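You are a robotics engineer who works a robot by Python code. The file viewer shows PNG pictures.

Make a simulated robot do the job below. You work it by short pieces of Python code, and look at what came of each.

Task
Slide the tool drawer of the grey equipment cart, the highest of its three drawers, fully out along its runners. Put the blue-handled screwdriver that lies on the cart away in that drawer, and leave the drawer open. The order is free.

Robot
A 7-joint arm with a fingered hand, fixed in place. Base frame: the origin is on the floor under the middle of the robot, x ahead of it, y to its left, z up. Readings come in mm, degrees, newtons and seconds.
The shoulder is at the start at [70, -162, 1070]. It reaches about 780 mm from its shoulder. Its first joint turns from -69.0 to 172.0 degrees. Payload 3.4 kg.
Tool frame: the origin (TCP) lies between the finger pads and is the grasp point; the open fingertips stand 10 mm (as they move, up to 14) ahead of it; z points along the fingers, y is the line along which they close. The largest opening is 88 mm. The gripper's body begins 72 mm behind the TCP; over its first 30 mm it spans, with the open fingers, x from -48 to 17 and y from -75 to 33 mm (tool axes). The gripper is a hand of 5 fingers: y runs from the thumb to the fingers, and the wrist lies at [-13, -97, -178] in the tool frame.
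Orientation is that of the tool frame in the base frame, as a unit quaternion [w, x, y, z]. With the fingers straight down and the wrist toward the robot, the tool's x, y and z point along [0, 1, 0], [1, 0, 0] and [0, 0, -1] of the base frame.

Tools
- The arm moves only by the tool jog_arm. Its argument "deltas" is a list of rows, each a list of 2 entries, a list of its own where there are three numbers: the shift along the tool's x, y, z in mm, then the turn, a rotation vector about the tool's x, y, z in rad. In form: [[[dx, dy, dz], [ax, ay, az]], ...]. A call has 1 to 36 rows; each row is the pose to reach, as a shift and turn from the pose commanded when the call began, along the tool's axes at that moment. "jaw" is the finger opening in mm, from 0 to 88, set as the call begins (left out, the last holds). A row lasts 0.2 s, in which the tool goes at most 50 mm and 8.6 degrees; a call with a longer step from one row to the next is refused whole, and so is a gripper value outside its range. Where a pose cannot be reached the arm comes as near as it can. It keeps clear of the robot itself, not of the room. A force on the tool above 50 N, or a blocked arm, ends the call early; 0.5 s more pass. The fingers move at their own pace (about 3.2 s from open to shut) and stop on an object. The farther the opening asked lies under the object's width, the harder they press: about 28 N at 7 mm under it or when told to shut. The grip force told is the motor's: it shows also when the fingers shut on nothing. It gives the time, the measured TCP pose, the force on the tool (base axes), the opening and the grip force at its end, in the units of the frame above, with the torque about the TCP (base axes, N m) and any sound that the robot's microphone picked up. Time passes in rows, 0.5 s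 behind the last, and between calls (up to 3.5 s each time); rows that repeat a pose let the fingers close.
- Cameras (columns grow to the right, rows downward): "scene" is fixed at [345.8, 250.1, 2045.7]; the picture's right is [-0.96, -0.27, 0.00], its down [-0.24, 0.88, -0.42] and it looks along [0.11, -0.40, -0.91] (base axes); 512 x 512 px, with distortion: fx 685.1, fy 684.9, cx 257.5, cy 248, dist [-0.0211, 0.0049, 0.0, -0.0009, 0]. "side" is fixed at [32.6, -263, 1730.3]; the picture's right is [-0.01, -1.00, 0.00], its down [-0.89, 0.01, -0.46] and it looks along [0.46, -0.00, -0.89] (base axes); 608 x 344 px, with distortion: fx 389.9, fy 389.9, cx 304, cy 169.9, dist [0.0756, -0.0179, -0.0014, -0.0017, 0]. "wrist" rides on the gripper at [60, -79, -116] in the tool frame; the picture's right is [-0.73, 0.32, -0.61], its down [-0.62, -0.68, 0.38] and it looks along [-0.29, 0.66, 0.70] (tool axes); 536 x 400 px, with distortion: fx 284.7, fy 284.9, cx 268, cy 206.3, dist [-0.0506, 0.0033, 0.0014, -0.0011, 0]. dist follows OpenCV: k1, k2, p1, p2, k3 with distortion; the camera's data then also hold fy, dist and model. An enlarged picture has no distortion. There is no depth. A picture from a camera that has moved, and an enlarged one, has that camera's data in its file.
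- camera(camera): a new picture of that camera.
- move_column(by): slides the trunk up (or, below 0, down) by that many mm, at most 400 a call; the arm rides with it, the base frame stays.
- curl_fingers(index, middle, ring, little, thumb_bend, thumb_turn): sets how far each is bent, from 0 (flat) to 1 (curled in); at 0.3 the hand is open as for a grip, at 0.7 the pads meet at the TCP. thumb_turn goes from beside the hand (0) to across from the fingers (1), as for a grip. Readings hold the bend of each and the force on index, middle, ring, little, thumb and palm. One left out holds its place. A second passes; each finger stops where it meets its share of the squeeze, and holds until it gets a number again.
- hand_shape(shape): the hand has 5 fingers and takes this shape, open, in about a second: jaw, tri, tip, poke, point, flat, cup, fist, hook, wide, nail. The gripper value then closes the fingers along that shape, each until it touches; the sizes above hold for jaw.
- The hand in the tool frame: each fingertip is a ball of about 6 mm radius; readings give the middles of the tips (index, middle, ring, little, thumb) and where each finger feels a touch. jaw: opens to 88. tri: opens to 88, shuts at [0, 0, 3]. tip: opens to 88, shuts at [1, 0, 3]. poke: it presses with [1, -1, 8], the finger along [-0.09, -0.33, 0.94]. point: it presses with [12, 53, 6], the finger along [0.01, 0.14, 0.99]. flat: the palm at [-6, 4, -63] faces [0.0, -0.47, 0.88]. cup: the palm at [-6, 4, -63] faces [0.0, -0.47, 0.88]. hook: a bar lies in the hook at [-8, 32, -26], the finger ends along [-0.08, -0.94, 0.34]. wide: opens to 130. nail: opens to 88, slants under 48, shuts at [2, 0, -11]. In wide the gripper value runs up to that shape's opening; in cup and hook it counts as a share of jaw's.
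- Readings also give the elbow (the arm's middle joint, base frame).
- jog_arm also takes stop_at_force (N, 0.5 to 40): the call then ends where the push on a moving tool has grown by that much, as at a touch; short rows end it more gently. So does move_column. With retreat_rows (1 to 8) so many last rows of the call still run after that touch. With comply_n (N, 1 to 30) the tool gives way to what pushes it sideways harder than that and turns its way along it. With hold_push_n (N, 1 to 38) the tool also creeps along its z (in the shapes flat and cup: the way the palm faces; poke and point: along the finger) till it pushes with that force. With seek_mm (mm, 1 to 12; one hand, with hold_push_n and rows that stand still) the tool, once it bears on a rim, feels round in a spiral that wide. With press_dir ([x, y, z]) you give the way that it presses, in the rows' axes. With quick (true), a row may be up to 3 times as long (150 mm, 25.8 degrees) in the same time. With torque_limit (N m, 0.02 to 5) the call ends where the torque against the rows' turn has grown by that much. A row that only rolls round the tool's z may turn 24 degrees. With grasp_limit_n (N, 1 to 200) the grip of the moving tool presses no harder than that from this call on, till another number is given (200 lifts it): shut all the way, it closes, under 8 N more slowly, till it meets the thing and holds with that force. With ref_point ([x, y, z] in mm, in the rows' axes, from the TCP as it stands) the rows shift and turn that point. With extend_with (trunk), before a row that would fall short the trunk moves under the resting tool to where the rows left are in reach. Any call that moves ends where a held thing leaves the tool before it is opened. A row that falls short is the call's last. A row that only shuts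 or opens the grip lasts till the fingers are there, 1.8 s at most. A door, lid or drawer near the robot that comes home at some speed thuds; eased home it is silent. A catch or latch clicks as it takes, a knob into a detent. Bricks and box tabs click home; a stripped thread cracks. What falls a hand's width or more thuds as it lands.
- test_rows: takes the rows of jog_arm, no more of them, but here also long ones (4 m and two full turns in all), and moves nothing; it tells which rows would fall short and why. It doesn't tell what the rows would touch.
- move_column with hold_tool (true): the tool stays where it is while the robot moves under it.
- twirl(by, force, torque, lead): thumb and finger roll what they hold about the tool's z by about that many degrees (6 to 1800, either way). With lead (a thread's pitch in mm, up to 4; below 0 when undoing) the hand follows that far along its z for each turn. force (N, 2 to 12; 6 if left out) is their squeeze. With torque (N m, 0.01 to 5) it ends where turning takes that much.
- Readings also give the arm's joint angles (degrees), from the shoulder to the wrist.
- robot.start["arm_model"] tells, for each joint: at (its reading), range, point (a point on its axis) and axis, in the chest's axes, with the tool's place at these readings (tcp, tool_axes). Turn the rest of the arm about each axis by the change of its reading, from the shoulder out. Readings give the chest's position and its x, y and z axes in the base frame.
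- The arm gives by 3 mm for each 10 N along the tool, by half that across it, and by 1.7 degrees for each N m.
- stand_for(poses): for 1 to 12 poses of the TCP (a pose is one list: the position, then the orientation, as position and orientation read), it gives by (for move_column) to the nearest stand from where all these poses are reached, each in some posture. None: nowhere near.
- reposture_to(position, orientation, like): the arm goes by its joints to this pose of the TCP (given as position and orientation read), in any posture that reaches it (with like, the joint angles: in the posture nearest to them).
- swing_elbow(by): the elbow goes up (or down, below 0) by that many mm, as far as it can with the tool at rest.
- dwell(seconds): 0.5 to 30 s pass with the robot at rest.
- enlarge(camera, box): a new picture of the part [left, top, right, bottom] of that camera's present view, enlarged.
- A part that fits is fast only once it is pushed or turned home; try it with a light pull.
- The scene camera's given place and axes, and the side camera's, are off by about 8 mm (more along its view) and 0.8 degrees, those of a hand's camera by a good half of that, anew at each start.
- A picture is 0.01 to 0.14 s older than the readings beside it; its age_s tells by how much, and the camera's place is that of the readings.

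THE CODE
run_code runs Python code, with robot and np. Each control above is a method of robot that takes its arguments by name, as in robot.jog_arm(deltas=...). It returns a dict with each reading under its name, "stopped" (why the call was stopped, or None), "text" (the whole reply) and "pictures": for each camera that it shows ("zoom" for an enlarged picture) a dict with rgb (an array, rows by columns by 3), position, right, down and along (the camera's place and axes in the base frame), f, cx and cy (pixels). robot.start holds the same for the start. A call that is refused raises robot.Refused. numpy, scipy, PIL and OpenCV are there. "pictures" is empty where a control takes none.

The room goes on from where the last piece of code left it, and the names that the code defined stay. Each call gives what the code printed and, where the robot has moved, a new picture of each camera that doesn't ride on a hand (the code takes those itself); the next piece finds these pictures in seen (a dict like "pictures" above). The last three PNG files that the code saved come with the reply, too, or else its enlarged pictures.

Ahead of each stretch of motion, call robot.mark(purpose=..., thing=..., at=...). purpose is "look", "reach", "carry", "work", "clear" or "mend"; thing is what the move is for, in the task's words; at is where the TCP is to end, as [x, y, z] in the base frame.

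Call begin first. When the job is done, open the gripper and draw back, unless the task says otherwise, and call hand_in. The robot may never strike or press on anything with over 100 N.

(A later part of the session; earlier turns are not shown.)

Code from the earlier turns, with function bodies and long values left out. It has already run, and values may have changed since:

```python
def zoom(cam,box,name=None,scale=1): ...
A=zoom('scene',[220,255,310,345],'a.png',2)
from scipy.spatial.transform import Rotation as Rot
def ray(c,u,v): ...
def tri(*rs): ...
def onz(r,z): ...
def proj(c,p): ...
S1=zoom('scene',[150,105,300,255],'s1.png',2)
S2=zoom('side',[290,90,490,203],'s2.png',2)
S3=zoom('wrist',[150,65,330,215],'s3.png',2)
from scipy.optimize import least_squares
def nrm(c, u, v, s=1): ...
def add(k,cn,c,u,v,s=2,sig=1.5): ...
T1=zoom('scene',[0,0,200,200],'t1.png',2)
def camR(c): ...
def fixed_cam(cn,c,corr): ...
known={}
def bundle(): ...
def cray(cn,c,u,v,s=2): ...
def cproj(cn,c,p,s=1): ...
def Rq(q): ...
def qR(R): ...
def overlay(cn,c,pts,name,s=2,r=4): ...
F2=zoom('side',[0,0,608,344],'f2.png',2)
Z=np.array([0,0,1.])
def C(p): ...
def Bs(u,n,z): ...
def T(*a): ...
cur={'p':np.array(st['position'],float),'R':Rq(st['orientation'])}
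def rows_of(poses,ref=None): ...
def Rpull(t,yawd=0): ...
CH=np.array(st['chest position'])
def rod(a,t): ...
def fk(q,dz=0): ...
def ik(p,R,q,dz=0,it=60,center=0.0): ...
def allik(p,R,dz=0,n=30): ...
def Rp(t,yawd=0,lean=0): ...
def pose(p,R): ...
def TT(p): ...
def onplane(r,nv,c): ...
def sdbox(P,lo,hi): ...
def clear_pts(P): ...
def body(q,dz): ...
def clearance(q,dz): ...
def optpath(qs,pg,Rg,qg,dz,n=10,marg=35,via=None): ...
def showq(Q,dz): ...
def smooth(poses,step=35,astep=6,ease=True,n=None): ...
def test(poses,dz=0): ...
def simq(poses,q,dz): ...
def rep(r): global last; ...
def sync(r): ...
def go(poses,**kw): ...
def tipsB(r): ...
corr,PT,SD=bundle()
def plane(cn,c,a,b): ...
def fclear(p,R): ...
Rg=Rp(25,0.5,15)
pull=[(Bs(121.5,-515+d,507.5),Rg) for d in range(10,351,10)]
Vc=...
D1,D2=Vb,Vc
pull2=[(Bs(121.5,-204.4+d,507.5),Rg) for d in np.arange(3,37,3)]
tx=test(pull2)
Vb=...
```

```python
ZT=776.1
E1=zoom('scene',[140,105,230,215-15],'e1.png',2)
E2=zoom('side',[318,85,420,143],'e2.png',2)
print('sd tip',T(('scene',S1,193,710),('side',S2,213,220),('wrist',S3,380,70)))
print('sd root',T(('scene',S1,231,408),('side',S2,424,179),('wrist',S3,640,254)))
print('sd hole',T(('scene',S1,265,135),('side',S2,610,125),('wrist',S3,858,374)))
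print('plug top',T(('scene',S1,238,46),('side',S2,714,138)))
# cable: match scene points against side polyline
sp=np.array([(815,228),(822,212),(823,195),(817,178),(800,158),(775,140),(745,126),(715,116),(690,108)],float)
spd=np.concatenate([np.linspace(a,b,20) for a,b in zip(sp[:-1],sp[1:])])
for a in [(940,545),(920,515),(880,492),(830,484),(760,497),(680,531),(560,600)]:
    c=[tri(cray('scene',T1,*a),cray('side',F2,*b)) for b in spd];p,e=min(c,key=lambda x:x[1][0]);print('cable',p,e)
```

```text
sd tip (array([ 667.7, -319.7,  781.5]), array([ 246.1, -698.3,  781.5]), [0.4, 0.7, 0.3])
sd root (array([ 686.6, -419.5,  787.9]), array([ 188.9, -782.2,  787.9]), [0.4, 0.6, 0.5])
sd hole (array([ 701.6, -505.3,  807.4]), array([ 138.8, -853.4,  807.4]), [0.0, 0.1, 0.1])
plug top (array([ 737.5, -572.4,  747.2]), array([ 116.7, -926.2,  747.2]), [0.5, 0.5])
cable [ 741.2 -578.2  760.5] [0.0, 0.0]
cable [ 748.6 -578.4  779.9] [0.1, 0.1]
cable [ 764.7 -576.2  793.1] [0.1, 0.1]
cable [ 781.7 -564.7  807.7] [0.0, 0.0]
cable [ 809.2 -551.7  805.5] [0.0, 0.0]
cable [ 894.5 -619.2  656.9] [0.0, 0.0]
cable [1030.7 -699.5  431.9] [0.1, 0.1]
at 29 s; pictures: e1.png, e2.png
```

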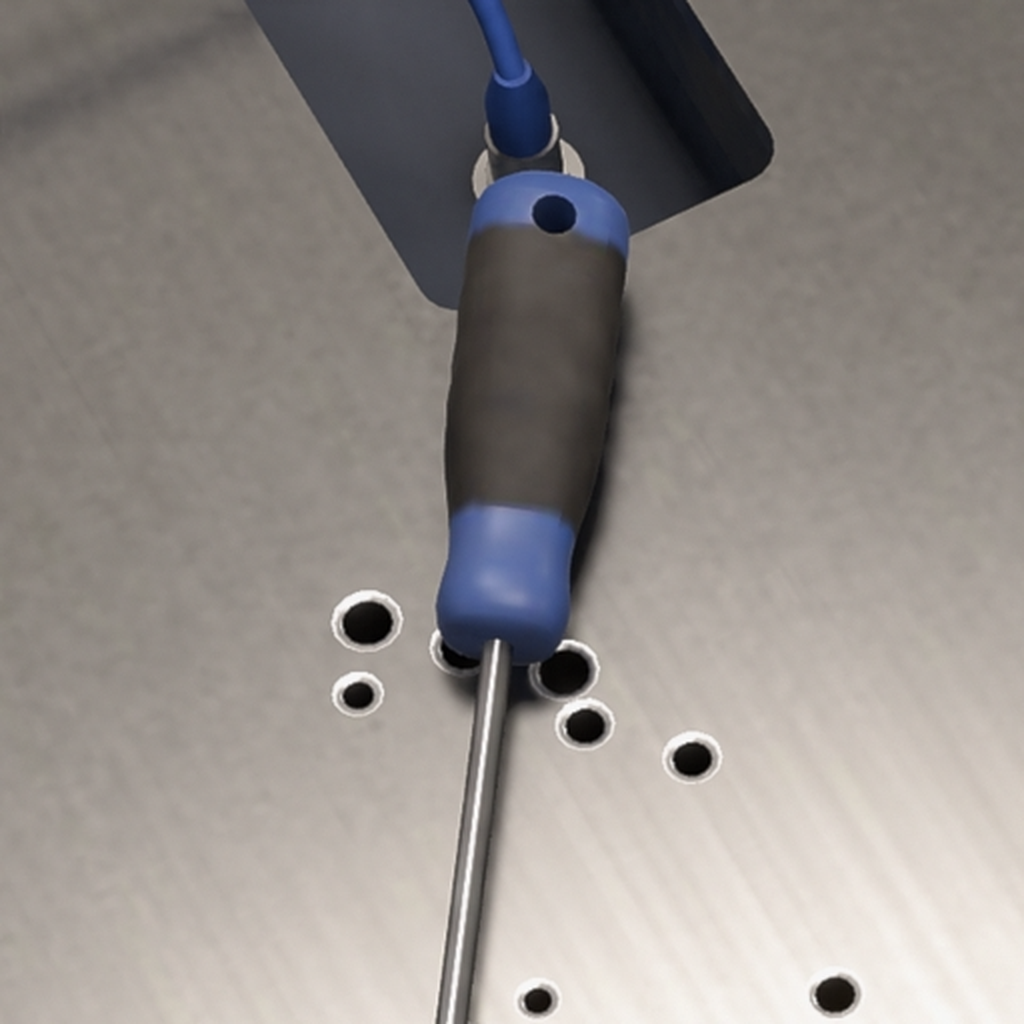

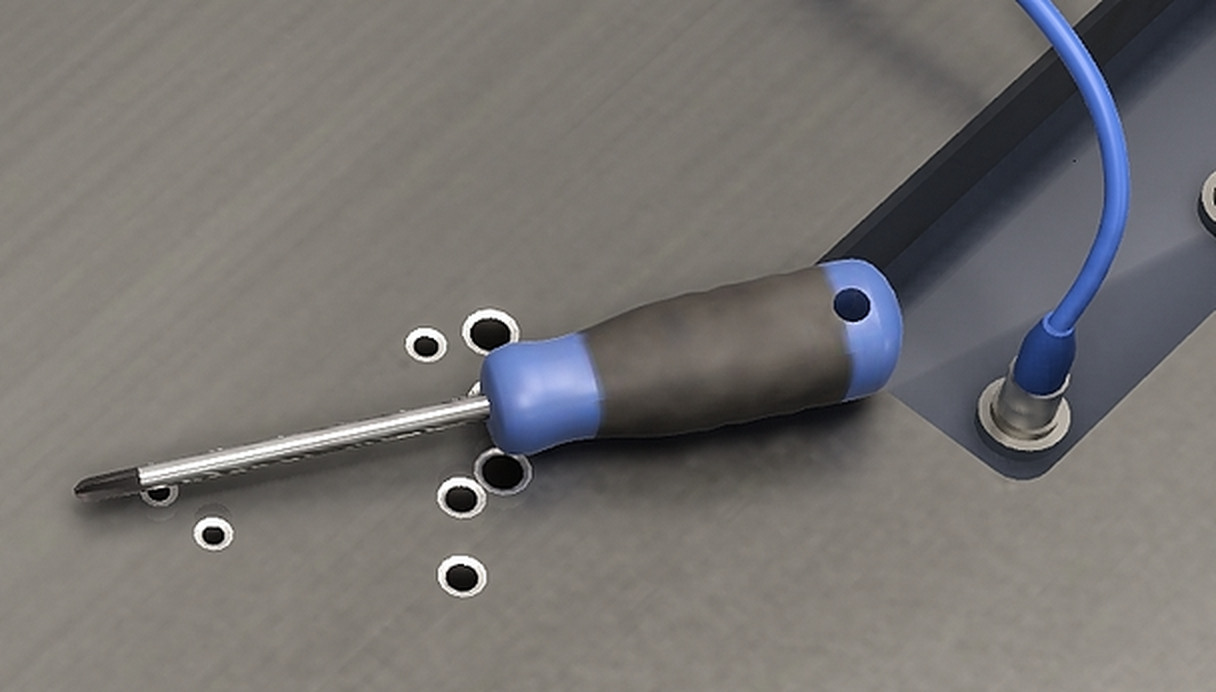

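```python
sd_tip=T(('scene',S1,193,710),('side',S2,213,220),('wrist',S3,380,70))[0]
sd_root=T(('scene',S1,231,408),('side',S2,424,179),('wrist',S3,640,254))[0]
ax=(sd_root-sd_tip);ax/=np.linalg.norm(ax)
def lined(r):
    o,d=r;n=np.cross(d,ax);n/=np.linalg.norm(n);p,_=tri(r,(sd_root,ax));return round((p-sd_root)@ax,1),round((o-sd_root)@n,1)
print([lined(cray('scene',E1,*a)) for a in [(446,420),(604,440),(459,300),(621,320),(450,535),(572,550),(437,605),(569,620),(553,171)]])
print([lined(cray('side',E2,*a)) for a in [(680,294),(705,430),(780,274),(805,410),(902,325)]])
xh=-ax*[1,1,0];xh/=np.linalg.norm(xh);yh=np.cross(-Z,xh)
def Rsd(t,yawd,lean):
    R0=np.array([xh,yh,-Z]).T
    return Rot.from_rotvec([0,0,np.radians(yawd)]).as_matrix()@R0@Rot.from_rotvec([-np.radians(t),0,0]).as_matrix()@Rot.from_rotvec([0,np.radians(lean),0]).as_matrix()
pgs=sd_root+ax*44+[0,0,2];print(pgs,C(pgs),xh*10,yh*10)
TP=np.array([[5.7,21.4,4.1],[-8.7,20.9,3.6],[-23.3,21,-.3],[-35.9,23.1,-9.5],[-.3,-21.9,1.5]])
for t,y,l in [(15,0,-4),(20,0,-4),(25,0,-4),(30,0,-4),(20,-8,-8),(22,-6,-8),(25,-5,-8),(20,-10,-12),(25,-8,-10),(22,-10,-14),(28,-8,-10)]:
    R=Rsd(t,y,l);w=pgs+R@[-13,-97,-178]
    P=pgs+TP@R.T-sd_root;s=P@ax;Pp=P-np.outer(s,ax)
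    print((t,y,l),'wrist',w,'dist',np.array([np.linalg.norm(w-[70,-162,1070.6+d]) for d in (0,-50,-100,-150)]),'h',Pp@yh,'v',Pp[:,2])
```

```text
[(np.float64(46.3), np.float64(-16.5)), (np.float64(47.1), np.float64(14.9)), (np.float64(73.2), np.float64(-17.1)), (np.float64(74.2), np.float64(15.2)), (np.float64(21.5), np.float64(-12.7)), (np.float64(22.1), np.float64(11.4)), (np.float64(5.9), np.float64(-13.3)), (np.float64(6.8), np.float64(12.6)), (np.float64(105.4), np.float64(-2.0))]
[(np.float64(50.7), np.float64(-16.9)), (np.float64(50.7), np.float64(16.4)), (np.float64(75.6), np.float64(-16.8)), (np.float64(75.6), np.float64(16.5)), (np.float64(102.7), np.float64(1.2))]
[ 694.8 -462.7  792.6] [ 164.1 -818.5  792.6] [-1.9  9.8 -0. ] [ 9.8  1.9 -0. ]
(15, 0, -4) wrist [ 557.5 -489.3  939.9] dist [601.5 592.7 588.  587.5] h [ 21.8  21.   19.8  19.2 -20.8] v [ 3.5  4.   7.8 17.3 -5.1]
(20, 0, -4) wrist [ 545.4 -491.6  927.1] dist [596.  586.  580.1 578.5] h [ 21.6  20.7  19.1  17.6 -20.1] v [ 5.4  5.8  9.5 18.9 -6.9]
(25, 0, -4) wrist [ 534.4 -493.6  913.4] dist [592.  580.7 573.6 570.7] h [ 21.3  20.2  18.2  15.9 -19.2] v [ 7.3  7.5 11.1 20.4 -8.6]
(30, 0, -4) wrist [ 524.7 -495.5  898.7] dist [589.5 576.9 568.5 564.3] h [ 20.8  19.6  17.2  14.  -18.2] v [  9.1   9.3  12.7  21.7 -10.2]
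(20, -8, -8) wrist [ 542.4 -458.   926.8] dist [575.7 565.3 559.2 557.5] h [ 22.3  19.   15.1  11.9 -20. ] v [ 4.9  6.2 10.9 21.1 -6.7]
(22, -6, -8) wrist [ 537.7 -463.7  921.4] dist [576.3 565.4 558.8 556.6] h [ 22.1  19.2  15.6  12.4 -19.7] v [ 5.7  6.9 11.6 21.7 -7.4]
(25, -5, -8) wrist [ 531.3 -467.1  913. ] dist [575.1 563.4 556.1 553.1] h [ 21.8  19.1  15.5  11.8 -19.2] v [ 6.8  8.  12.5 22.5 -8.5]
(20, -10, -12) wrist [ 542.9 -440.3  925.6] dist [567.6 556.9 550.6 548.8] h [ 22.4  18.3  13.8  10.  -19.9] v [ 4.5  6.7 12.4 23.4 -6.6]
(25, -8, -10) wrist [ 531.2 -452.4  912.5] dist [567.5 555.6 548.1 545. ] h [ 22.   18.3  13.8   9.5 -19.1] v [ 6.6  8.2 13.2 23.6 -8.4]
(22, -10, -14) wrist [ 538.6 -434.2  919.3] dist [562.7 551.3 544.4 542. ] h [ 22.3  18.   13.1   8.8 -19.6] v [ 5.1  7.7 13.7 25.  -7.3]
(28, -8, -10) wrist [ 525.1 -452.7  903.8] dist [565.2 552.5 544.1 540.3] h [ 21.7  17.9  13.2   8.3 -18.6] v [ 7.7  9.2 14.1 24.3 -9.4]
at 29 s; pictures: none, as the robot has not moved
```

```python
drawer_d=310
Rs=Rsd(20,-9,-10);pgs=sd_root+ax*43+[0,0,2.5]
ppre=pgs-Rs[:,2]*20+[0,0,28]
phov=ppre+[0,0,120]
qn=np.array(last['joint angles']);dz=last['chest position'][2]-CH[2]
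pout=Bs(119,-183,590)
q1=simq([(Bs(122,-202,512),Rg),(Bs(119,-188,540),Rg),(pout,Rp(18,8,15))],qn,dz)[-1];print(q1)
sols=allik(phov,Rs,dz,20)
for q,pts in sols: print(q.round(),C(pts[3]).round())
def showp(Q,dz):
    for q in Q:
        p,R,pts,_=fk(q,dz);c=clearance(q,dz);k=min(c,key=lambda k:c[k][0])
        e=Rot.from_matrix(Rpull(0).T@R).as_euler('ZXY',degrees=True)
        print(q.round(),'tcp',C(p).round(),'el',C(pts[3]).round(),'tyl',np.array([-e[1],-e[0],e[2]]).round(),k,c[k],'tab',c['table'][0])
qg,e,_=ik(phov,Rs,[60,35,-20,45,0,-50,30],dz);print(qg,e)
via=np.array([q1+(qg-q1)*s+np.sin(np.pi*s)*np.array([-35,10,0,85,0,0,0]) for s in np.linspace(0,1,15)[1:]])
Q2,c=optpath(q1,phov,Rs,qg,dz,n=14,marg=40,via=via);print(c);showp(Q2,dz)
```

```text
[-20.8  14.5 -60.4  88.8 -71.6 -76.2 126.3]
[ 105.   45. -147.   47.  157.  -10.  -38.] [ -50. -472. 1177.]
[ 105.   45. -147.   47.  157.  -10.  -38.] [ -50. -472. 1177.]
[  97.   50. -121.   47.  111.  -17.  -11.] [ -69. -474. 1151.]
[  97.   50. -120.   47.  111.  -17.  -11.] [ -69. -474. 1151.]
[  93.   52. -110.   47.  101.  -20.   -8.] [ -73. -474. 1141.]
[  63.   44.  -31.   47. -126.   45.  162.] [ -57. -463. 1056.]
[ 61.  42. -23.  47.  50. -47. -20.] [ -50. -461. 1049.]
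[  61.   42.  -23.   47. -130.   47.  160.] [ -49. -460. 1049.]
[ 59.  37.  -9.  47.  41. -51. -26.] [ -33. -455. 1038.]
[ 59.  37.  -9.  47.  41. -51. -26.] [ -33. -455. 1038.]
[ 59.  33.   1.  47.  34. -54. -31.] [ -18. -451. 1032.]
[ 60.  27.  17.  47.  22. -58. -39.] [   7. -445. 1029.]
[ 60.  27.  17.  47.  22. -58. -39.] [   8. -445. 1029.]
[ 60.  27.  18.  47.  21. -58. -39.] [   9. -444. 1029.]
[ 61.  24.  24.  47.  17. -59. -42.] [  19. -442. 1030.]
[ 66.  17.  44.  47.   2. -60. -54.] [  50. -436. 1043.]
[ 86.  10.  95.  47. 143.  53.  98.] [  89. -433. 1119.]
[ 99.  15. 127.  47. 119.  41.  84.] [  70. -442. 1169.]
[ 61.1  41.7 -22.1  46.6  49.  -47.4 -20.9] 0.0034990448356696153
26102.02245333661
[-21.  15. -60.  89. -72. -76. 126.] tcp [ 119. -183.  590.] el [-170. -135.  850.] tyl [18.  8. 15.] drawer (35, 2) tab 48
[-20.  19. -57.  99. -67. -75. 115.] tcp [ 128. -224.  621.] el [-182. -157.  853.] tyl [19. 11. 13.] table (41, 17) tab 41
[-19.  23. -53. 108. -62. -74. 105.] tcp [ 137. -265.  653.] el [-189. -179.  856.] tyl [21. 14. 11.] table (41, 17) tab 41
[-17.  26. -48. 116. -56. -73.  94.] tcp [ 145. -305.  686.] el [-192. -201.  860.] tyl [22. 17.  8.] table (45, 17) tab 45
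[-14.  28. -43. 123. -48. -74.  83.] tcp [ 153. -344.  723.] el [-190. -220.  862.] tyl [23. 20.  6.] table (47, 17) tab 47
[-11.  30. -36. 128. -40. -74.  72.] tcp [ 160. -381.  761.] el [-184. -240.  864.] tyl [24. 23.  3.] table (49, 17) tab 49
[ -7.  31. -30. 132. -31. -75.  61.] tcp [ 167. -418.  799.] el [-174. -260.  866.] tyl [25. 26.  0.] bar (39, 2) tab 52
[ -2.  32. -22. 131. -19. -75.  51.] tcp [ 173. -463.  827.] el [-160. -286.  871.] tyl [25. 29. -2.] bar (39, 3) tab 60
[  5.  33. -16. 125.  -9. -73.  42.] tcp [ 175. -517.  844.] el [-144. -312.  879.] tyl [24. 32. -5.] bar (41, 3) tab 74
[ 11.  34. -11. 117.   1. -71.  32.] tcp [ 177. -570.  862.] el [-127. -338.  891.] tyl [22. 34. -7.] frame (58, 3) tab 91
[ 19.  34.  -7. 107.  10. -68.  22.] tcp [ 177. -622.  881.] el [-108. -364.  906.] tyl [21. 37. -8.] frame (78, 3) tab 114
[ 27.  35.  -4.  96.  18. -65.  10.] tcp [ 175. -673.  900.] el [ -88. -388.  927.] tyl [20. 40. -9.] top (99, 3) tab 141
[ 37.  35.  -3.  82.  25. -62.  -2.] tcp [ 172. -722.  919.] el [ -67. -412.  954.] tyl [19. 42. -9.] top (118, 3) tab 175
[ 47.  35.  -3.  66.  32. -58. -14.] tcp [ 168. -769.  939.] el [ -46. -434.  989.] tyl [ 19.  45. -10.] top (138, 3) tab 216
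[ 59.  35.  -4.  47.  37. -53. -28.] tcp [ 162. -810.  960.] el [ -25. -453. 1034.] tyl [ 20.  47. -10.] top (158, 3) tab 266
at 29 s; pictures: none, as the robot has not moved
```

```python
cur['p']=Bs(121.5,-196.3,507.5);cur['R']=Rg
unhook=[(Bs(121.5,-199,509.5),Rg),(Bs(122,-201,513),Rg),(Bs(121.5,-199.5,519),Rg),(Bs(121,-195.5,527),Rg),(Bs(120,-190,539),Rp(24,1,15)),(Bs(120,-186,555),Rp(22,3,15))]
wp=[(Bs(121,-193,590),Rp(19,8,15))]+[fk(q,dz)[:2] for q in Q2[1:-1]]+[(phov,Rs)]
transit=smooth([unhook[-1]]+wp,step=36)
tx=test(unhook+transit);print(len(unhook+transit),tx)
showp(simq(unhook+transit,qn,dz)[5::2],dz)
print(test(unhook+transit+[(pgs+[0,0,120],Rs)]))
if tx.startswith('every'):
    robot.mark(purpose='clear',thing='handle of the tool drawer',at=unhook[-1][0].tolist())
    r=go(unhook,jaw=25)
    Vb=zoom('scene',[190,230,400,440],'v2.png',2)
```

```text
30 every row is in reach
[-17.   8. -61.  71. -75. -79. 138.] tcp [ 120. -186.  555.] el [-132. -121.  840.] tyl [22.  3. 15.] drawer (18, 1) tab 61
[-20.  15. -61.  89. -71. -76. 126.] tcp [ 121. -193.  591.] el [-169. -142.  849.] tyl [19.  8. 15.] drawer (30, 2) tab 44
[-18.  22. -57. 104. -64. -76. 111.] tcp [ 133. -245.  637.] el [-184. -177.  854.] tyl [20. 12. 12.] table (39, 17) tab 39
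[-14.  28. -53. 115. -55. -77.  98.] tcp [ 144. -299.  680.] el [-188. -215.  860.] tyl [22. 16.  9.] table (45, 17) tab 45
[ -9.  33. -49. 124. -45. -79.  87.] tcp [ 154. -349.  728.] el [-186. -254.  869.] tyl [23. 20.  5.] table (54, 17) tab 54
[ -2.  37. -44. 130. -34. -81.  76.] tcp [ 163. -397.  778.] el [-180. -293.  882.] tyl [24. 24.  2.] bar (43, 2) tab 68
[  5.  42. -37. 131. -21. -81.  67.] tcp [ 171. -451.  821.] el [-172. -332.  902.] tyl [25. 28. -1.] bar (38, 0) tab 88
[ 13.  47. -33. 125.  -7. -76.  61.] tcp [ 175. -517.  844.] el [-166. -370.  931.] tyl [24. 32. -5.] bar (41, 3) tab 118
[ 22.  52. -31. 115.   6. -68.  53.] tcp [ 177. -583.  867.] el [-160. -400.  962.] tyl [22. 35. -7.] frame (63, 3) tab 149
[ 32.  54. -32. 101.  19. -60.  41.] tcp [ 176. -649.  891.] el [-148. -422.  989.] tyl [20. 39. -9.] top (89, 3) tab 178
[ 44.  54. -35.  84.  34. -51.  24.] tcp [ 173. -714.  916.] el [-127. -441. 1015.] tyl [19. 42. -9.] top (115, 3) tab 208
[ 57.  50. -38.  62.  50. -45.   1.] tcp [ 167. -778.  943.] el [ -91. -458. 1043.] tyl [ 19.  45. -10.] top (142, 3) tab 246
[ 65.  46. -38.  47.  58. -42. -16.] tcp [ 162. -810.  960.] el [ -62. -465. 1063.] tyl [ 20.  47. -10.] top (158, 3) tab 275
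every row is in reach
t 30.9 stop None pos [213.5 -44.  555.7] C [ 119.9 -182.1  555.7] F [ 0.4 -0.1  0.5] T [-0.03, -0.01, 0.01] open 25.2 gf 0.0
  q [-19.3, 5.9, -56.8, 71.2, -78.8, -76.9, 136.9] elbow [-131.5 -106.3  843.2] chest [-0.6, -0.5, 1140.1] ff [0.1, 0.0, 0.0, 0.1, 0.1, 0.1] bend [0.59, 0.59, 0.59, 0.59, 0.58, 1.0]
   joints allow a turn about the tool's z of [0.0, -280.0]
  err [-2.9  2.7  0.7] [-0.1  0.  -0.3]
at 31 s; pictures: scene, side, v2.png
```

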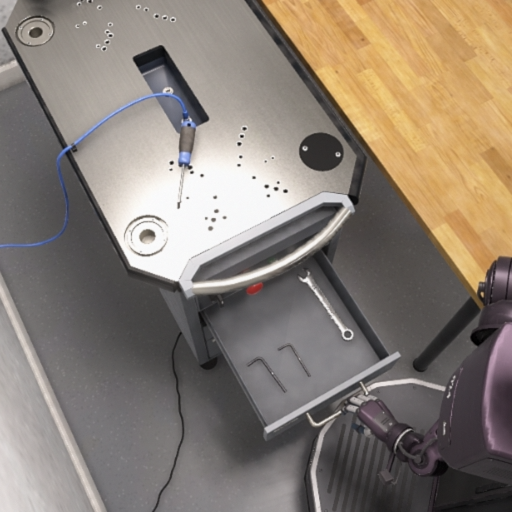

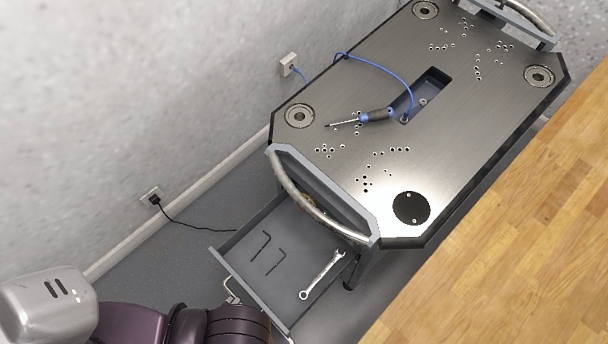

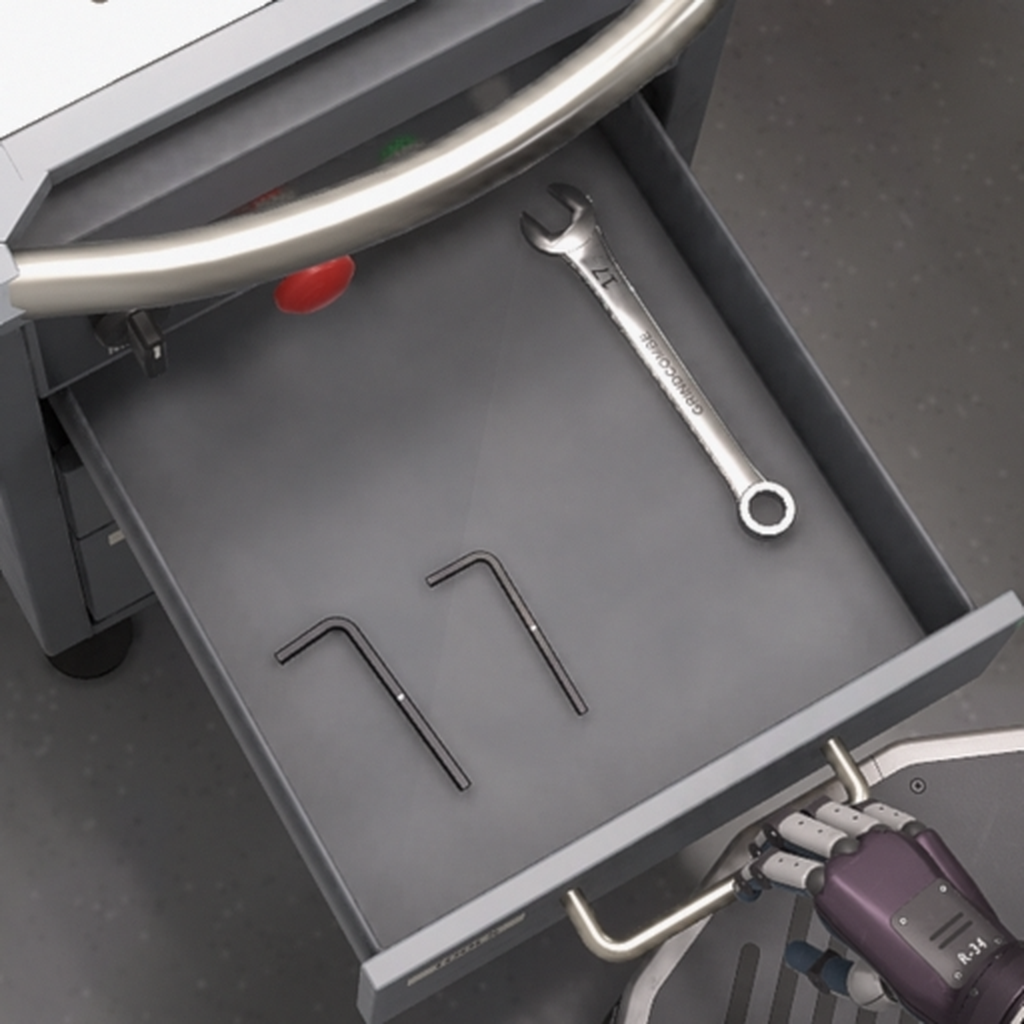

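```python
cur['p']=np.array(r['position'])
transit=smooth([(cur['p'],cur['R'])]+wp,step=36)
tx=test(transit+[(pgs+[0,0,120],Rs)]);print(tx)
if tx.startswith('every'):
    robot.mark(purpose='reach',thing='blue-handled screwdriver',at=pgs.tolist())
    r=go(transit,jaw=46)
    rh=r;Wh=zoom('wrist',[100,130,400,400],'v1.png',2)
    print(clearance(np.array(r['joint angles']),r['chest position'][2]-CH[2]-120))
```

```text
every row is in reach
t 36.9 stop None pos [ 687.7 -459.5  961.9] C [ 161.4 -811.2  961.9] F [-0.6  0.4  0.2] T [-0.01, 0.01, -0.01] open 45.2 gf 0.0
  q [60.2, 41.1, -19.4, 48.2, 46.8, -48.8, -20.7] elbow [ -47.2 -456.6 1045. ] chest [1.4, -2.4, 1138.9] ff [0.0, 0.0, 0.1, 0.0, 0.0, 0.0] bend [0.49, 0.49, 0.49, 0.49, 0.51, 1.0]
   joints allow a turn about the tool's z of [90.0, -20.0]
  err [-0.1 -1.1  2.4] [-0.   0.  -0.1]
{'table': (163, 17), 'top': (41, 3), 'frame': (96, 17), 'body': (64, 3), 'bar': (95, 17), 'estop': (272, 12), 'switch': (286, 12), 'green': (270, 17), 'drawer': (301, 17)}
at 37 s; pictures: scene, side, v1.png
```

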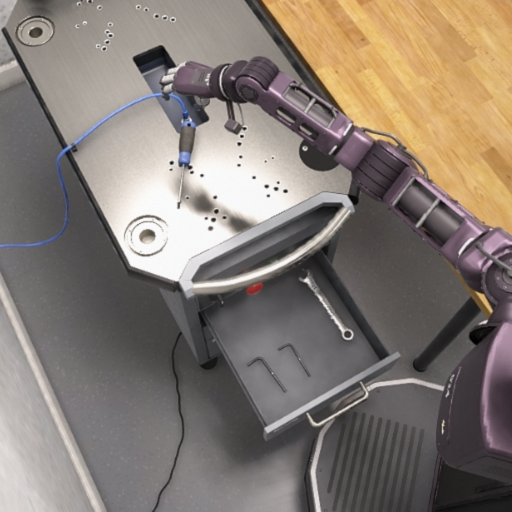

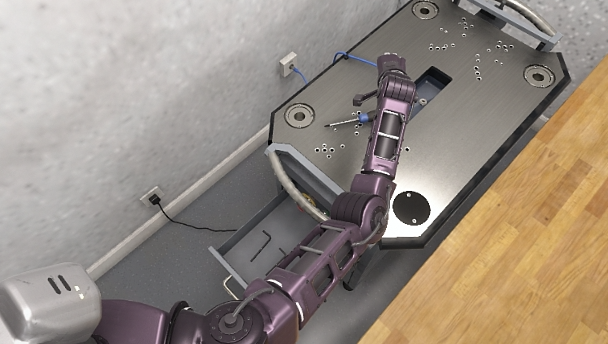

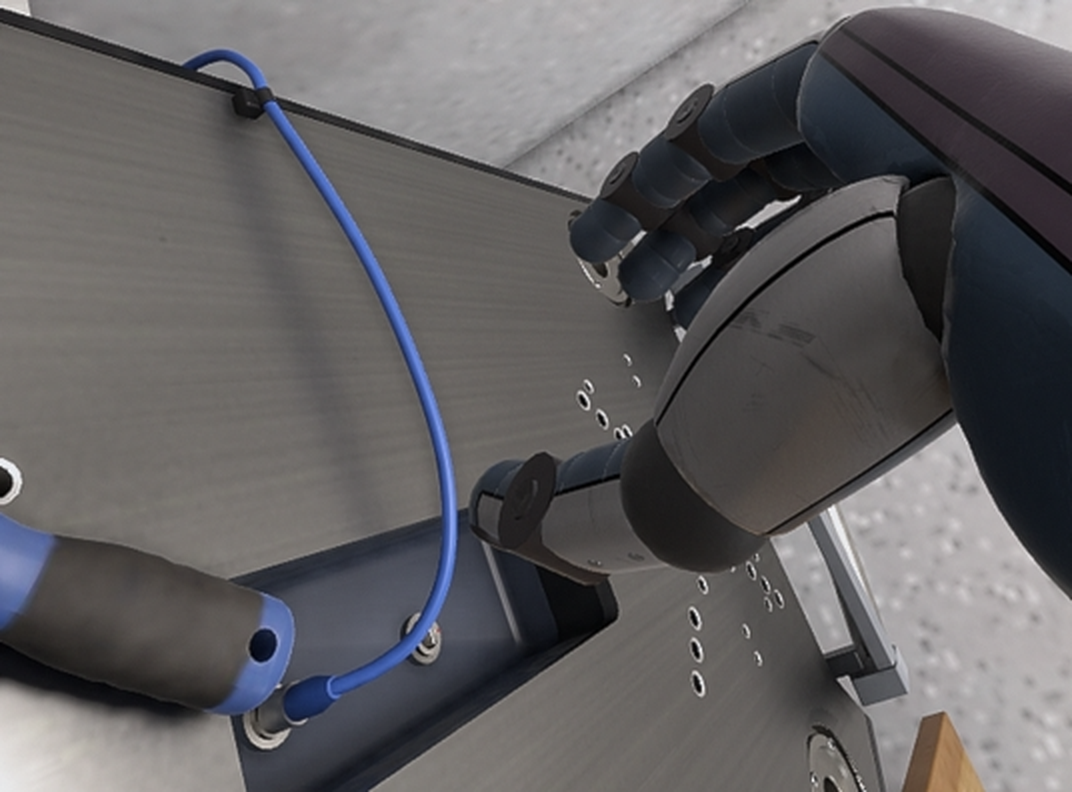

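```python
Wh2=zoom('wrist',[0,200,268,400],'v1.png',2)
r=robot.move_column(by=-120);rep(r)
cur['p']=cur['p']+[0,0,-120];print(np.array(r['position'])-cur['p'])
rp=r
Wp=zoom('wrist',[30,120,370,374])
overlay('wrist',Wp,[sd_tip,sd_root,PT['h7'],PT['h8'],PT['h9'],PT['h10'],pgs]+tipsB(r),'v2.png')
```

```text
t 38.9 stop None pos [ 686.8 -458.1  841.2] C [ 161.7 -809.6  841.2] F [-0.8  0.4 -0.1] T [0.0, 0.0, 0.05] open 45.2 gf 0.0
  q [60.2, 41.3, -20.2, 48.2, 47.3, -48.6, -20.4] elbow [ -46.8 -457.9  925.4] chest [0.8, -1.3, 1020.7] ff [0.0, 0.0, 0.0, 0.0, 0.1, 0.1] bend [0.49, 0.49, 0.49, 0.49, 0.51, 1.0]
[-1.   0.3  1.7]
at 39 s; pictures: scene, side, v1.png, v2.png
```

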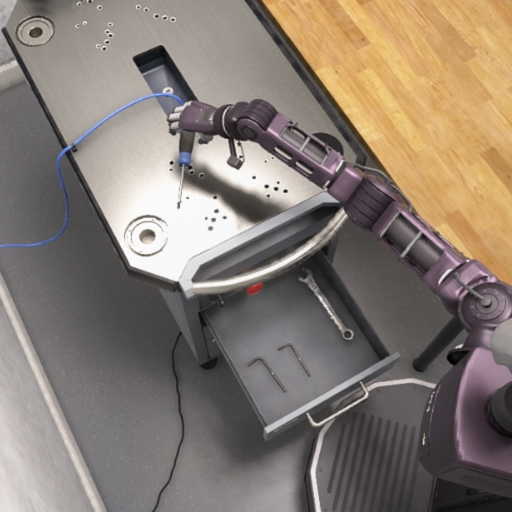

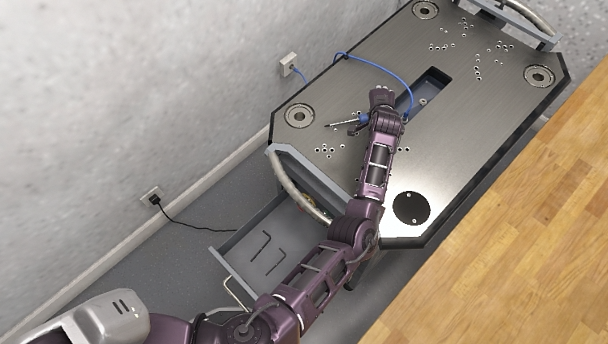

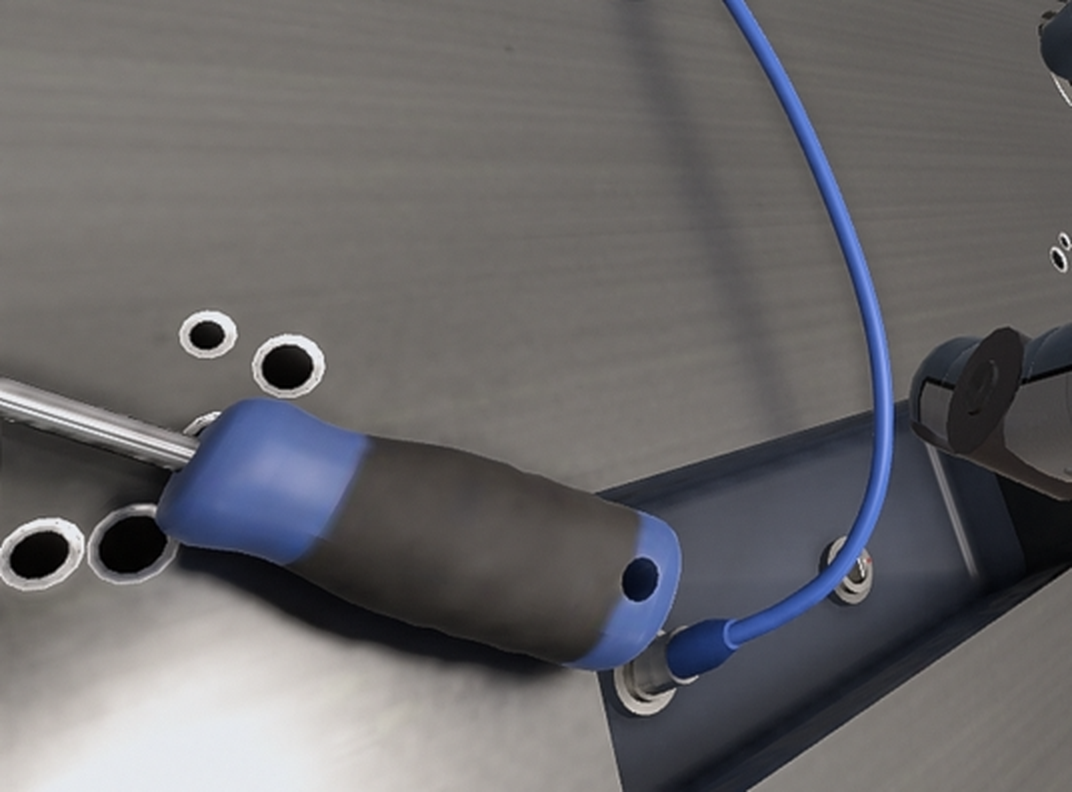

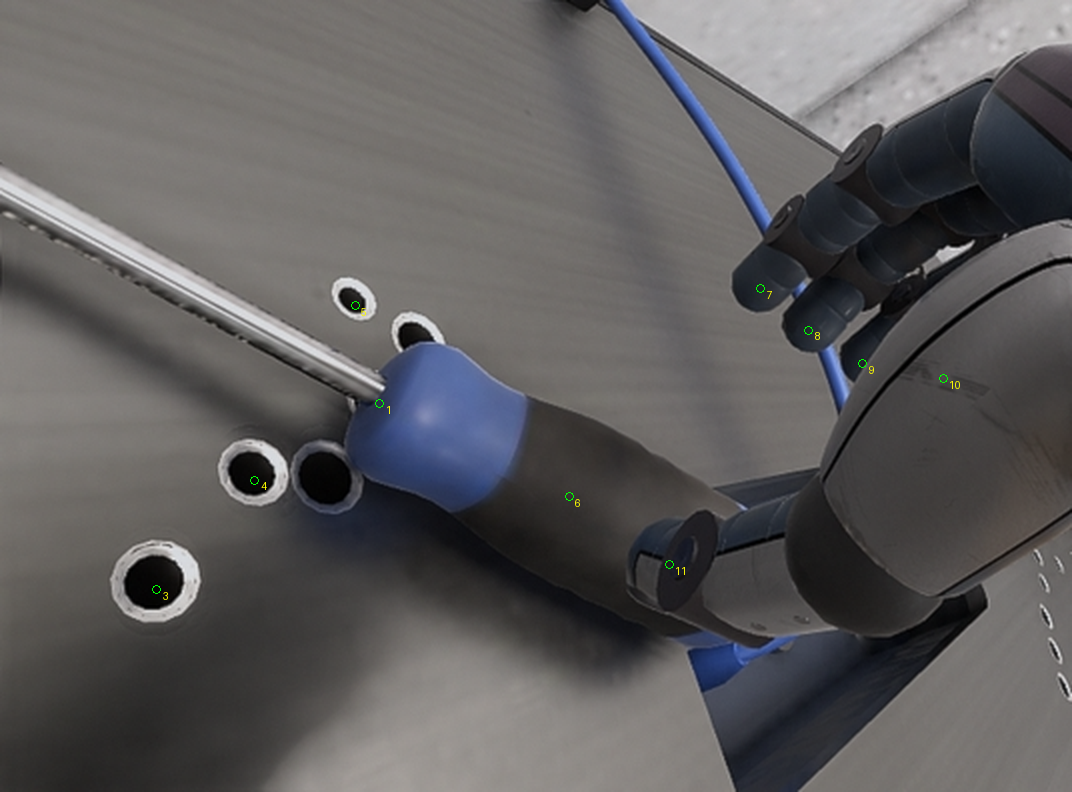

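```python
add('h8','wrist',Wp,155,581,2,1);add('h9','wrist',Wp,252,472,2,1);add('h10','wrist',Wp,353,299,2,1)
add('h9','wrist',Wh2,40,554,2,1);add('h10','wrist',Wh2,208,334,2,1)
tb=tipsB(rp);known['ti3']=(tb[0],0.6);add('ti3','wrist',Wp,761,282,2,1.5);known['tm3']=(tb[1],0.6);add('tm3','wrist',Wp,811,323,2,1.5)
corr,PT,SD=bundle()
sd_tip,_,e=T(('scene',S1,193,710),('side',S2,213,220),('wrist',S3,380,70));print(sd_tip,e)
sd_root,_,e=T(('scene',E1,497,646),('side',E2,490,408),('wrist',S3,640,254),('wrist',Wp,378,392),('wrist',Wh2,190,455));print(sd_root,e)
ax=(sd_root-sd_tip);ax/=np.linalg.norm(ax)
E=[('scene',E1,446,420),('scene',E1,604,440),('scene',E1,459,300),('scene',E1,621,320),('side',E2,680,294),('side',E2,705,430),('side',E2,780,274),('side',E2,805,410),('wrist',Wp,640,444),('wrist',Wp,555,588),('wrist',Wh2,480,455),('wrist',Wh2,400,619)]
print([lined(cray(*e)) for e in E])
def f(x):
    c=sd_root+yh*x[0]+Z*x[1];o=[]
    for e in E:
        oo,d=cray(*e);n=np.cross(d,ax);n/=np.linalg.norm(n);o.append(abs((oo-c)@n)-x[2])
    return o
s=least_squares(f,[0,0,16]);print(s.x,s.fun)
hc=sd_root+yh*s.x[0]+Z*s.x[1];print('handle centre at grasp',hc+ax*44,'old target',pgs,rp['fingertips'])
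```

```text
cost 167.57308415368615 n 175 top z 775.5445956101568 0.6932816318968841
scene [-2.7  3.3 -1. ] [-1.2  0.4 -0.3]
side [-2.4  2.8 11.8] [ 0.3 -0.2  0.1]
wrist [-2.2  5.6 -0.9] [ 0.5  0.6 -0.1]
[ 667.9 -318.8  780.9] [0.4, 0.7, 0.4]
[ 687.9 -418.4  787.1] [0.6, 1.4, 0.6, 0.5, 1.0]
[(np.float64(47.0), np.float64(-15.6)), (np.float64(47.5), np.float64(15.8)), (np.float64(74.0), np.float64(-16.1)), (np.float64(74.7), np.float64(16.3)), (np.float64(51.4), np.float64(-16.3)), (np.float64(51.2), np.float64(17.1)), (np.float64(76.3), np.float64(-16.0)), (np.float64(76.2), np.float64(17.3)), (np.float64(54.6), np.float64(-17.2)), (np.float64(53.3), np.float64(17.0)), (np.float64(47.0), np.float64(-16.6)), (np.float64(48.7), np.float64(15.4))]
[-0.  -0.2 16.4] [-0.7 -0.7 -0.2 -0.2 -0.   0.6 -0.3  0.8  1.   0.5  0.3 -1.1]
handle centre at grasp [ 696.5 -461.5  789.6] old target [ 694.6 -461.7  793. ] [[4.2, 29.5, 3.4], [-9.6, 29.2, 3.2], [-23.0, 29.4, 0.5], [-35.7, 30.8, -10.2], [-0.4, -29.4, 2.6]]
at 39 s; pictures: none, as the robot has not moved
```

```python
pg1=np.array([697,-461.5,794.0])
dn=smooth([(cur['p'],cur['R']),(pg1+[-1.5,0,16],Rs),(pg1,Rs)],step=8,ease=False)
tx=test(dn+[(pg1-[0,0,3],Rs)]);print(tx)
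if tx.startswith('every'):
    r=go(dn,stop_at_force=5)
    zoom('wrist',[130,120,400,340],'v1.png',2)
    if not r['stopped'] and max(r['finger forces'])<1:
        dzz=np.clip(793-r['position'][2],-3,0)
        p0=cur['p'].copy()
        r=go([(p0+[0,0,dzz*s],Rs) for s in (0.4,0.8,1,1,1)],jaw=0,grasp_limit_n=15);print(r['fingertips'])
        zoom('wrist',[130,120,400,340],'v2.png',2);zoom('scene',[140,100,250,210],'v3.png',2)
```

```text
every row is in reach
t 41.3 stop None pos [ 695.9 -462.4  795.9] C [ 165.1 -819.   795.9] F [0.1 1.2 0.4] T [-0.02, 0.01, 0.0] open 45.2 gf 0.1
  q [60.7, 37.7, -19.5, 36.7, 50.7, -40.7, -29.4] elbow [ -28.3 -456.9  921.6] chest [1.0, -1.3, 1020.7] ff [0.1, 0.0, 0.0, 0.0, 0.5, 0.0] bend [0.49, 0.49, 0.49, 0.49, 0.51, 1.0]
   touch [None, None, None, None, [3.8, -33.3, 9.8]]
   joints allow a turn about the tool's z of [70.0, 0.0]
  err [-1.1 -0.9  1.9] [ 0.1 -0.1  0.1]
t 42.8 stop None pos [ 695.  -462.8  792.9] C [ 164.2 -818.7  792.9] F [-0.8 -0.   0.6] T [-0.04, 0.04, 0.02] open 27.1 gf 15.1
  q [60.7, 37.5, -19.5, 36.2, 50.8, -40.3, -29.7] elbow [ -27.2 -454.4  921.3] chest [0.7, -1.3, 1020.7] ff [8.2, 3.9, 2.2, 0.0, 14.1, 0.0] bend [0.6, 0.57, 0.57, 0.64, 0.56, 1.0]
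   mean force [0.7, -0.52, 2.19]
   touch [[3.9, 14.7, 2.5], [-10.5, 16.6, 2.9], [-22.9, 17.2, 1.3], None, [0.6, -16.4, 2.6]]
   joints allow a turn about the tool's z of [70.0, 0.0]
  err [-2.  -1.3  1.8] [-0.  -0.1 -0. ]
[[4.6, 16.8, 2.9], [-8.9, 20.3, 2.2], [-22.8, 21.3, -0.2], [-35.9, 15.3, -9.5], [-0.4, -20.1, 1.8]]
at 43 s; pictures: scene, side, v1.png, v2.png, v3.png
```

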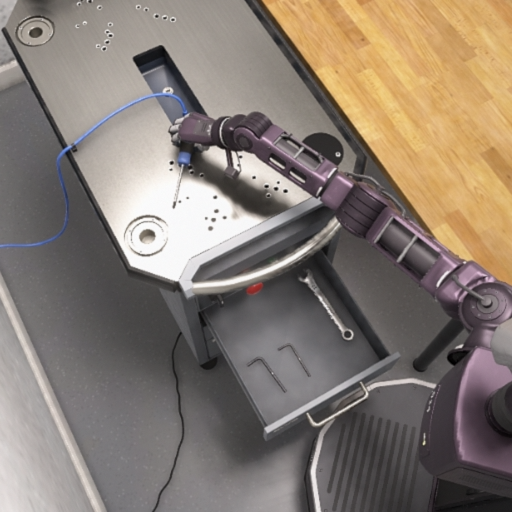

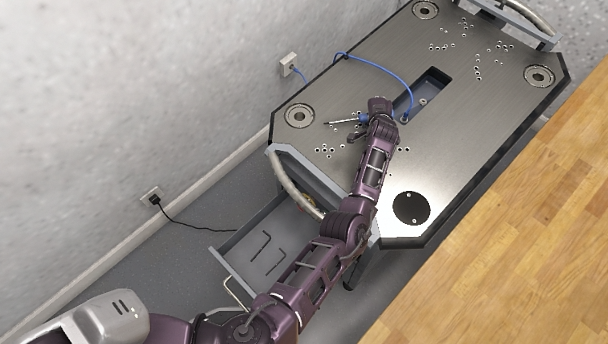

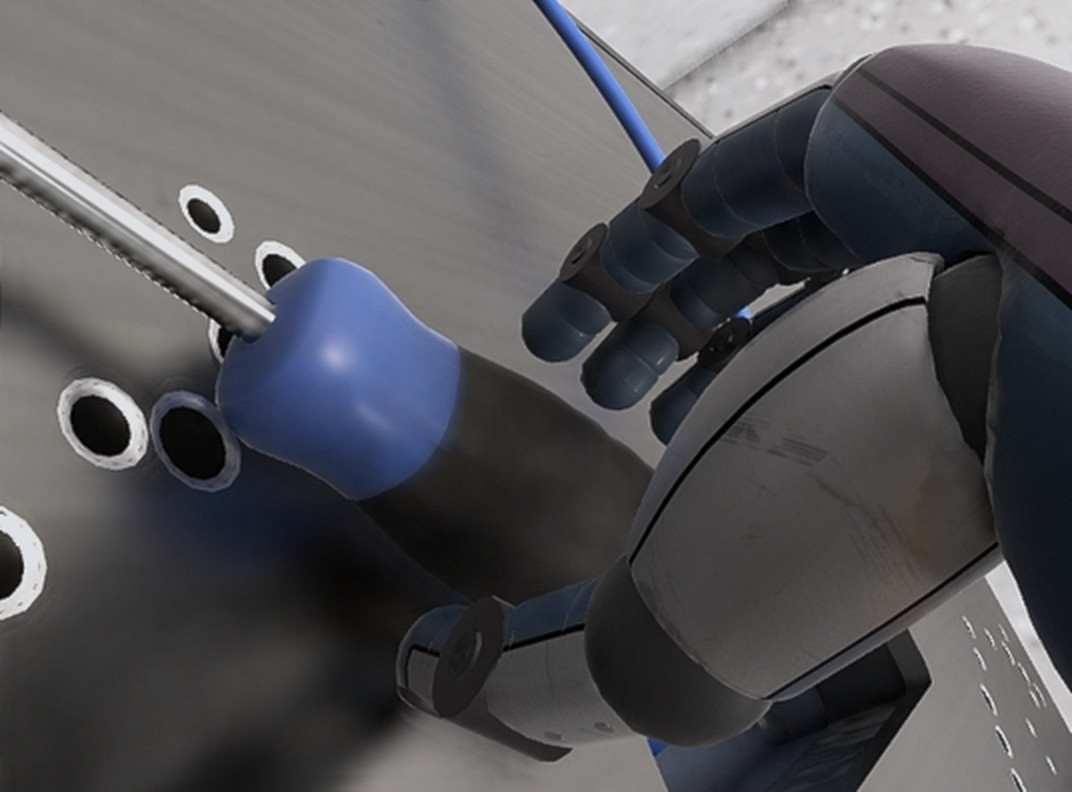

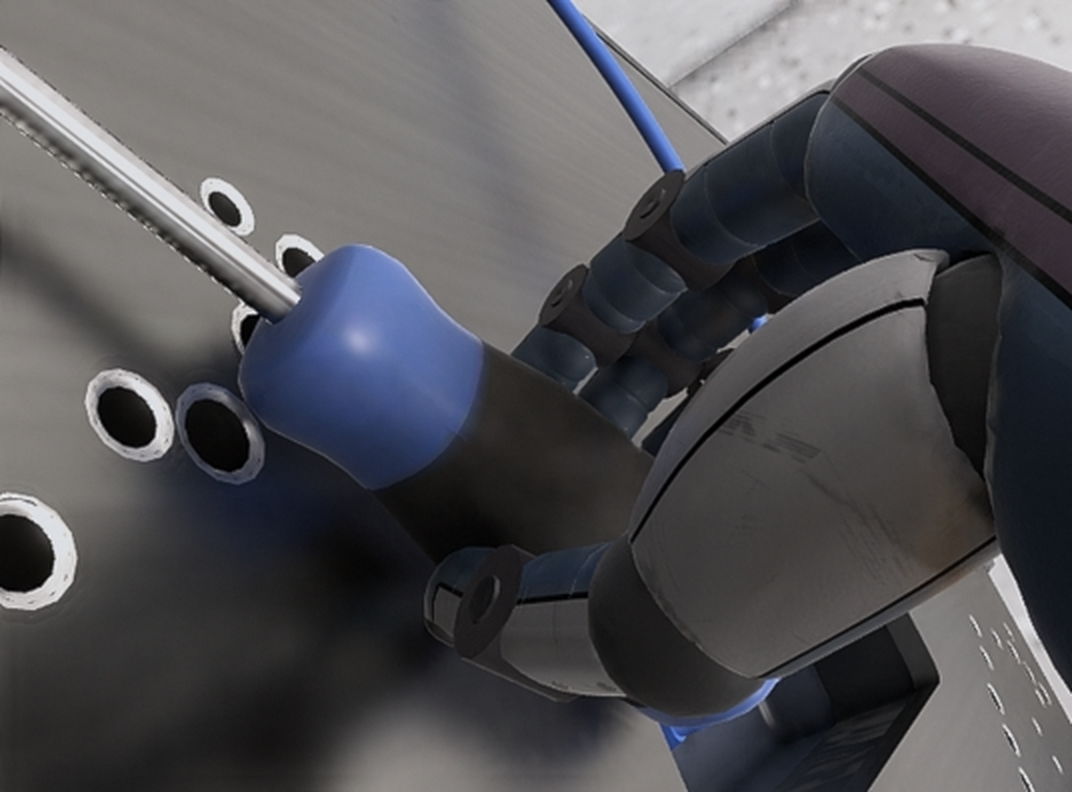

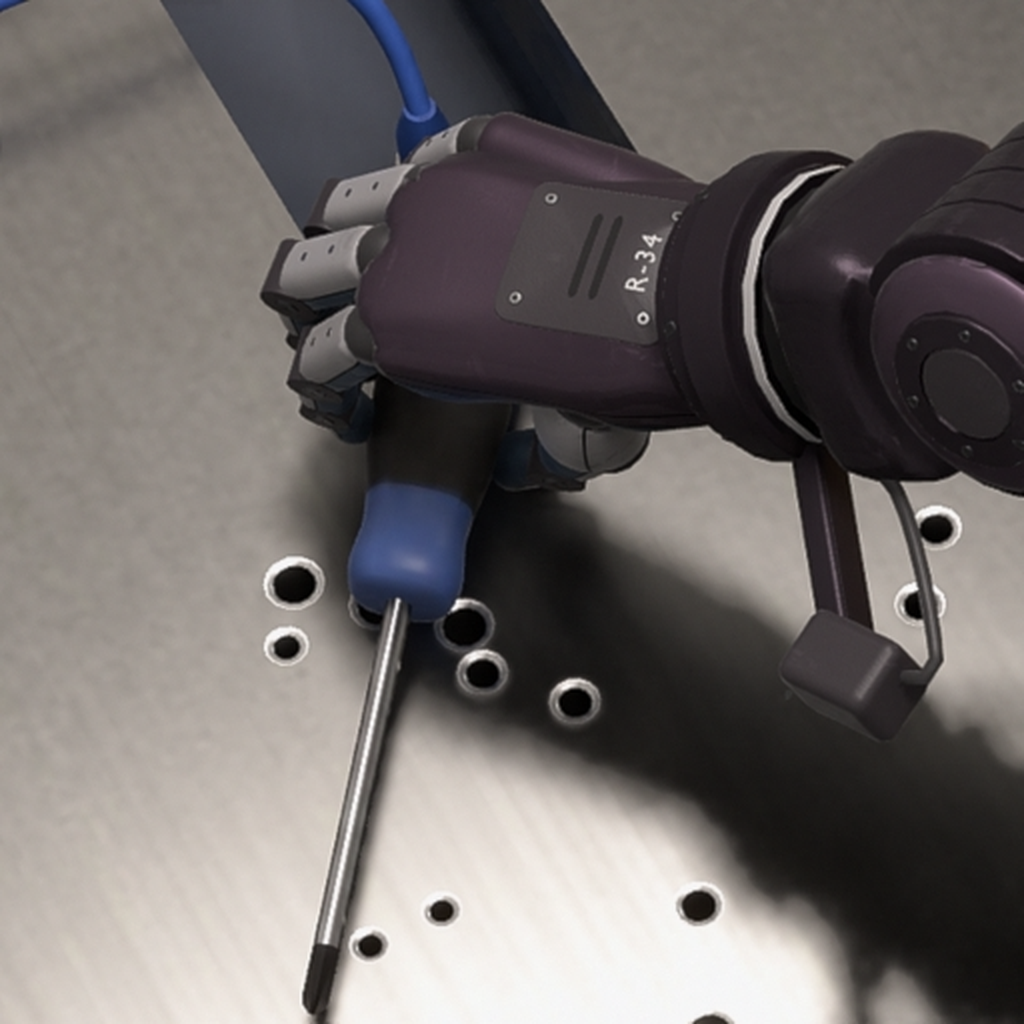

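```python
rgr=r
robot.mark(purpose='carry',thing='blue-handled screwdriver',at=Bs(110,-475,473).tolist())
r=robot.move_column(by=115);rep(r);print(r['fingertips'])
cur['p']=cur['p']+[0,0,115];rl=r
L1=zoom('wrist',[0,40,400,340],'v1.png',2);L2=zoom('scene',[130,70,250,190],'v2.png',2);L3=zoom('side',[310,45,450,124],'v3.png',2)
```

```text
t 44.8 stop None pos [ 696.3 -461.4  905.2] C [ 166.1 -818.6  905.2] F [-0.3 -0.3 -1.3] T [-0.04, -0.02, -0.01] open 24.4 gf 14.7
  q [60.7, 37.6, -19.8, 36.3, 51.0, -40.2, -29.5] elbow [ -29.6 -457.9 1035. ] chest [1.8, -3.3, 1135.2] ff [7.4, 3.8, 2.0, 0.1, 13.4, 0.0] bend [0.61, 0.58, 0.57, 0.64, 0.58, 1.0]
   touch [[3.8, 13.9, 2.7], [-9.8, 15.9, 1.7], [-22.9, 16.6, 2.0], None, [0.0, -16.9, 2.8]]
[[5.6, 16.1, 3.1], [-8.9, 20.3, 2.2], [-22.8, 21.3, -0.2], [-35.9, 15.3, -9.5], [-1.1, -20.6, 1.8]]
at 45 s; pictures: scene, side, v1.png, v2.png, v3.png
```

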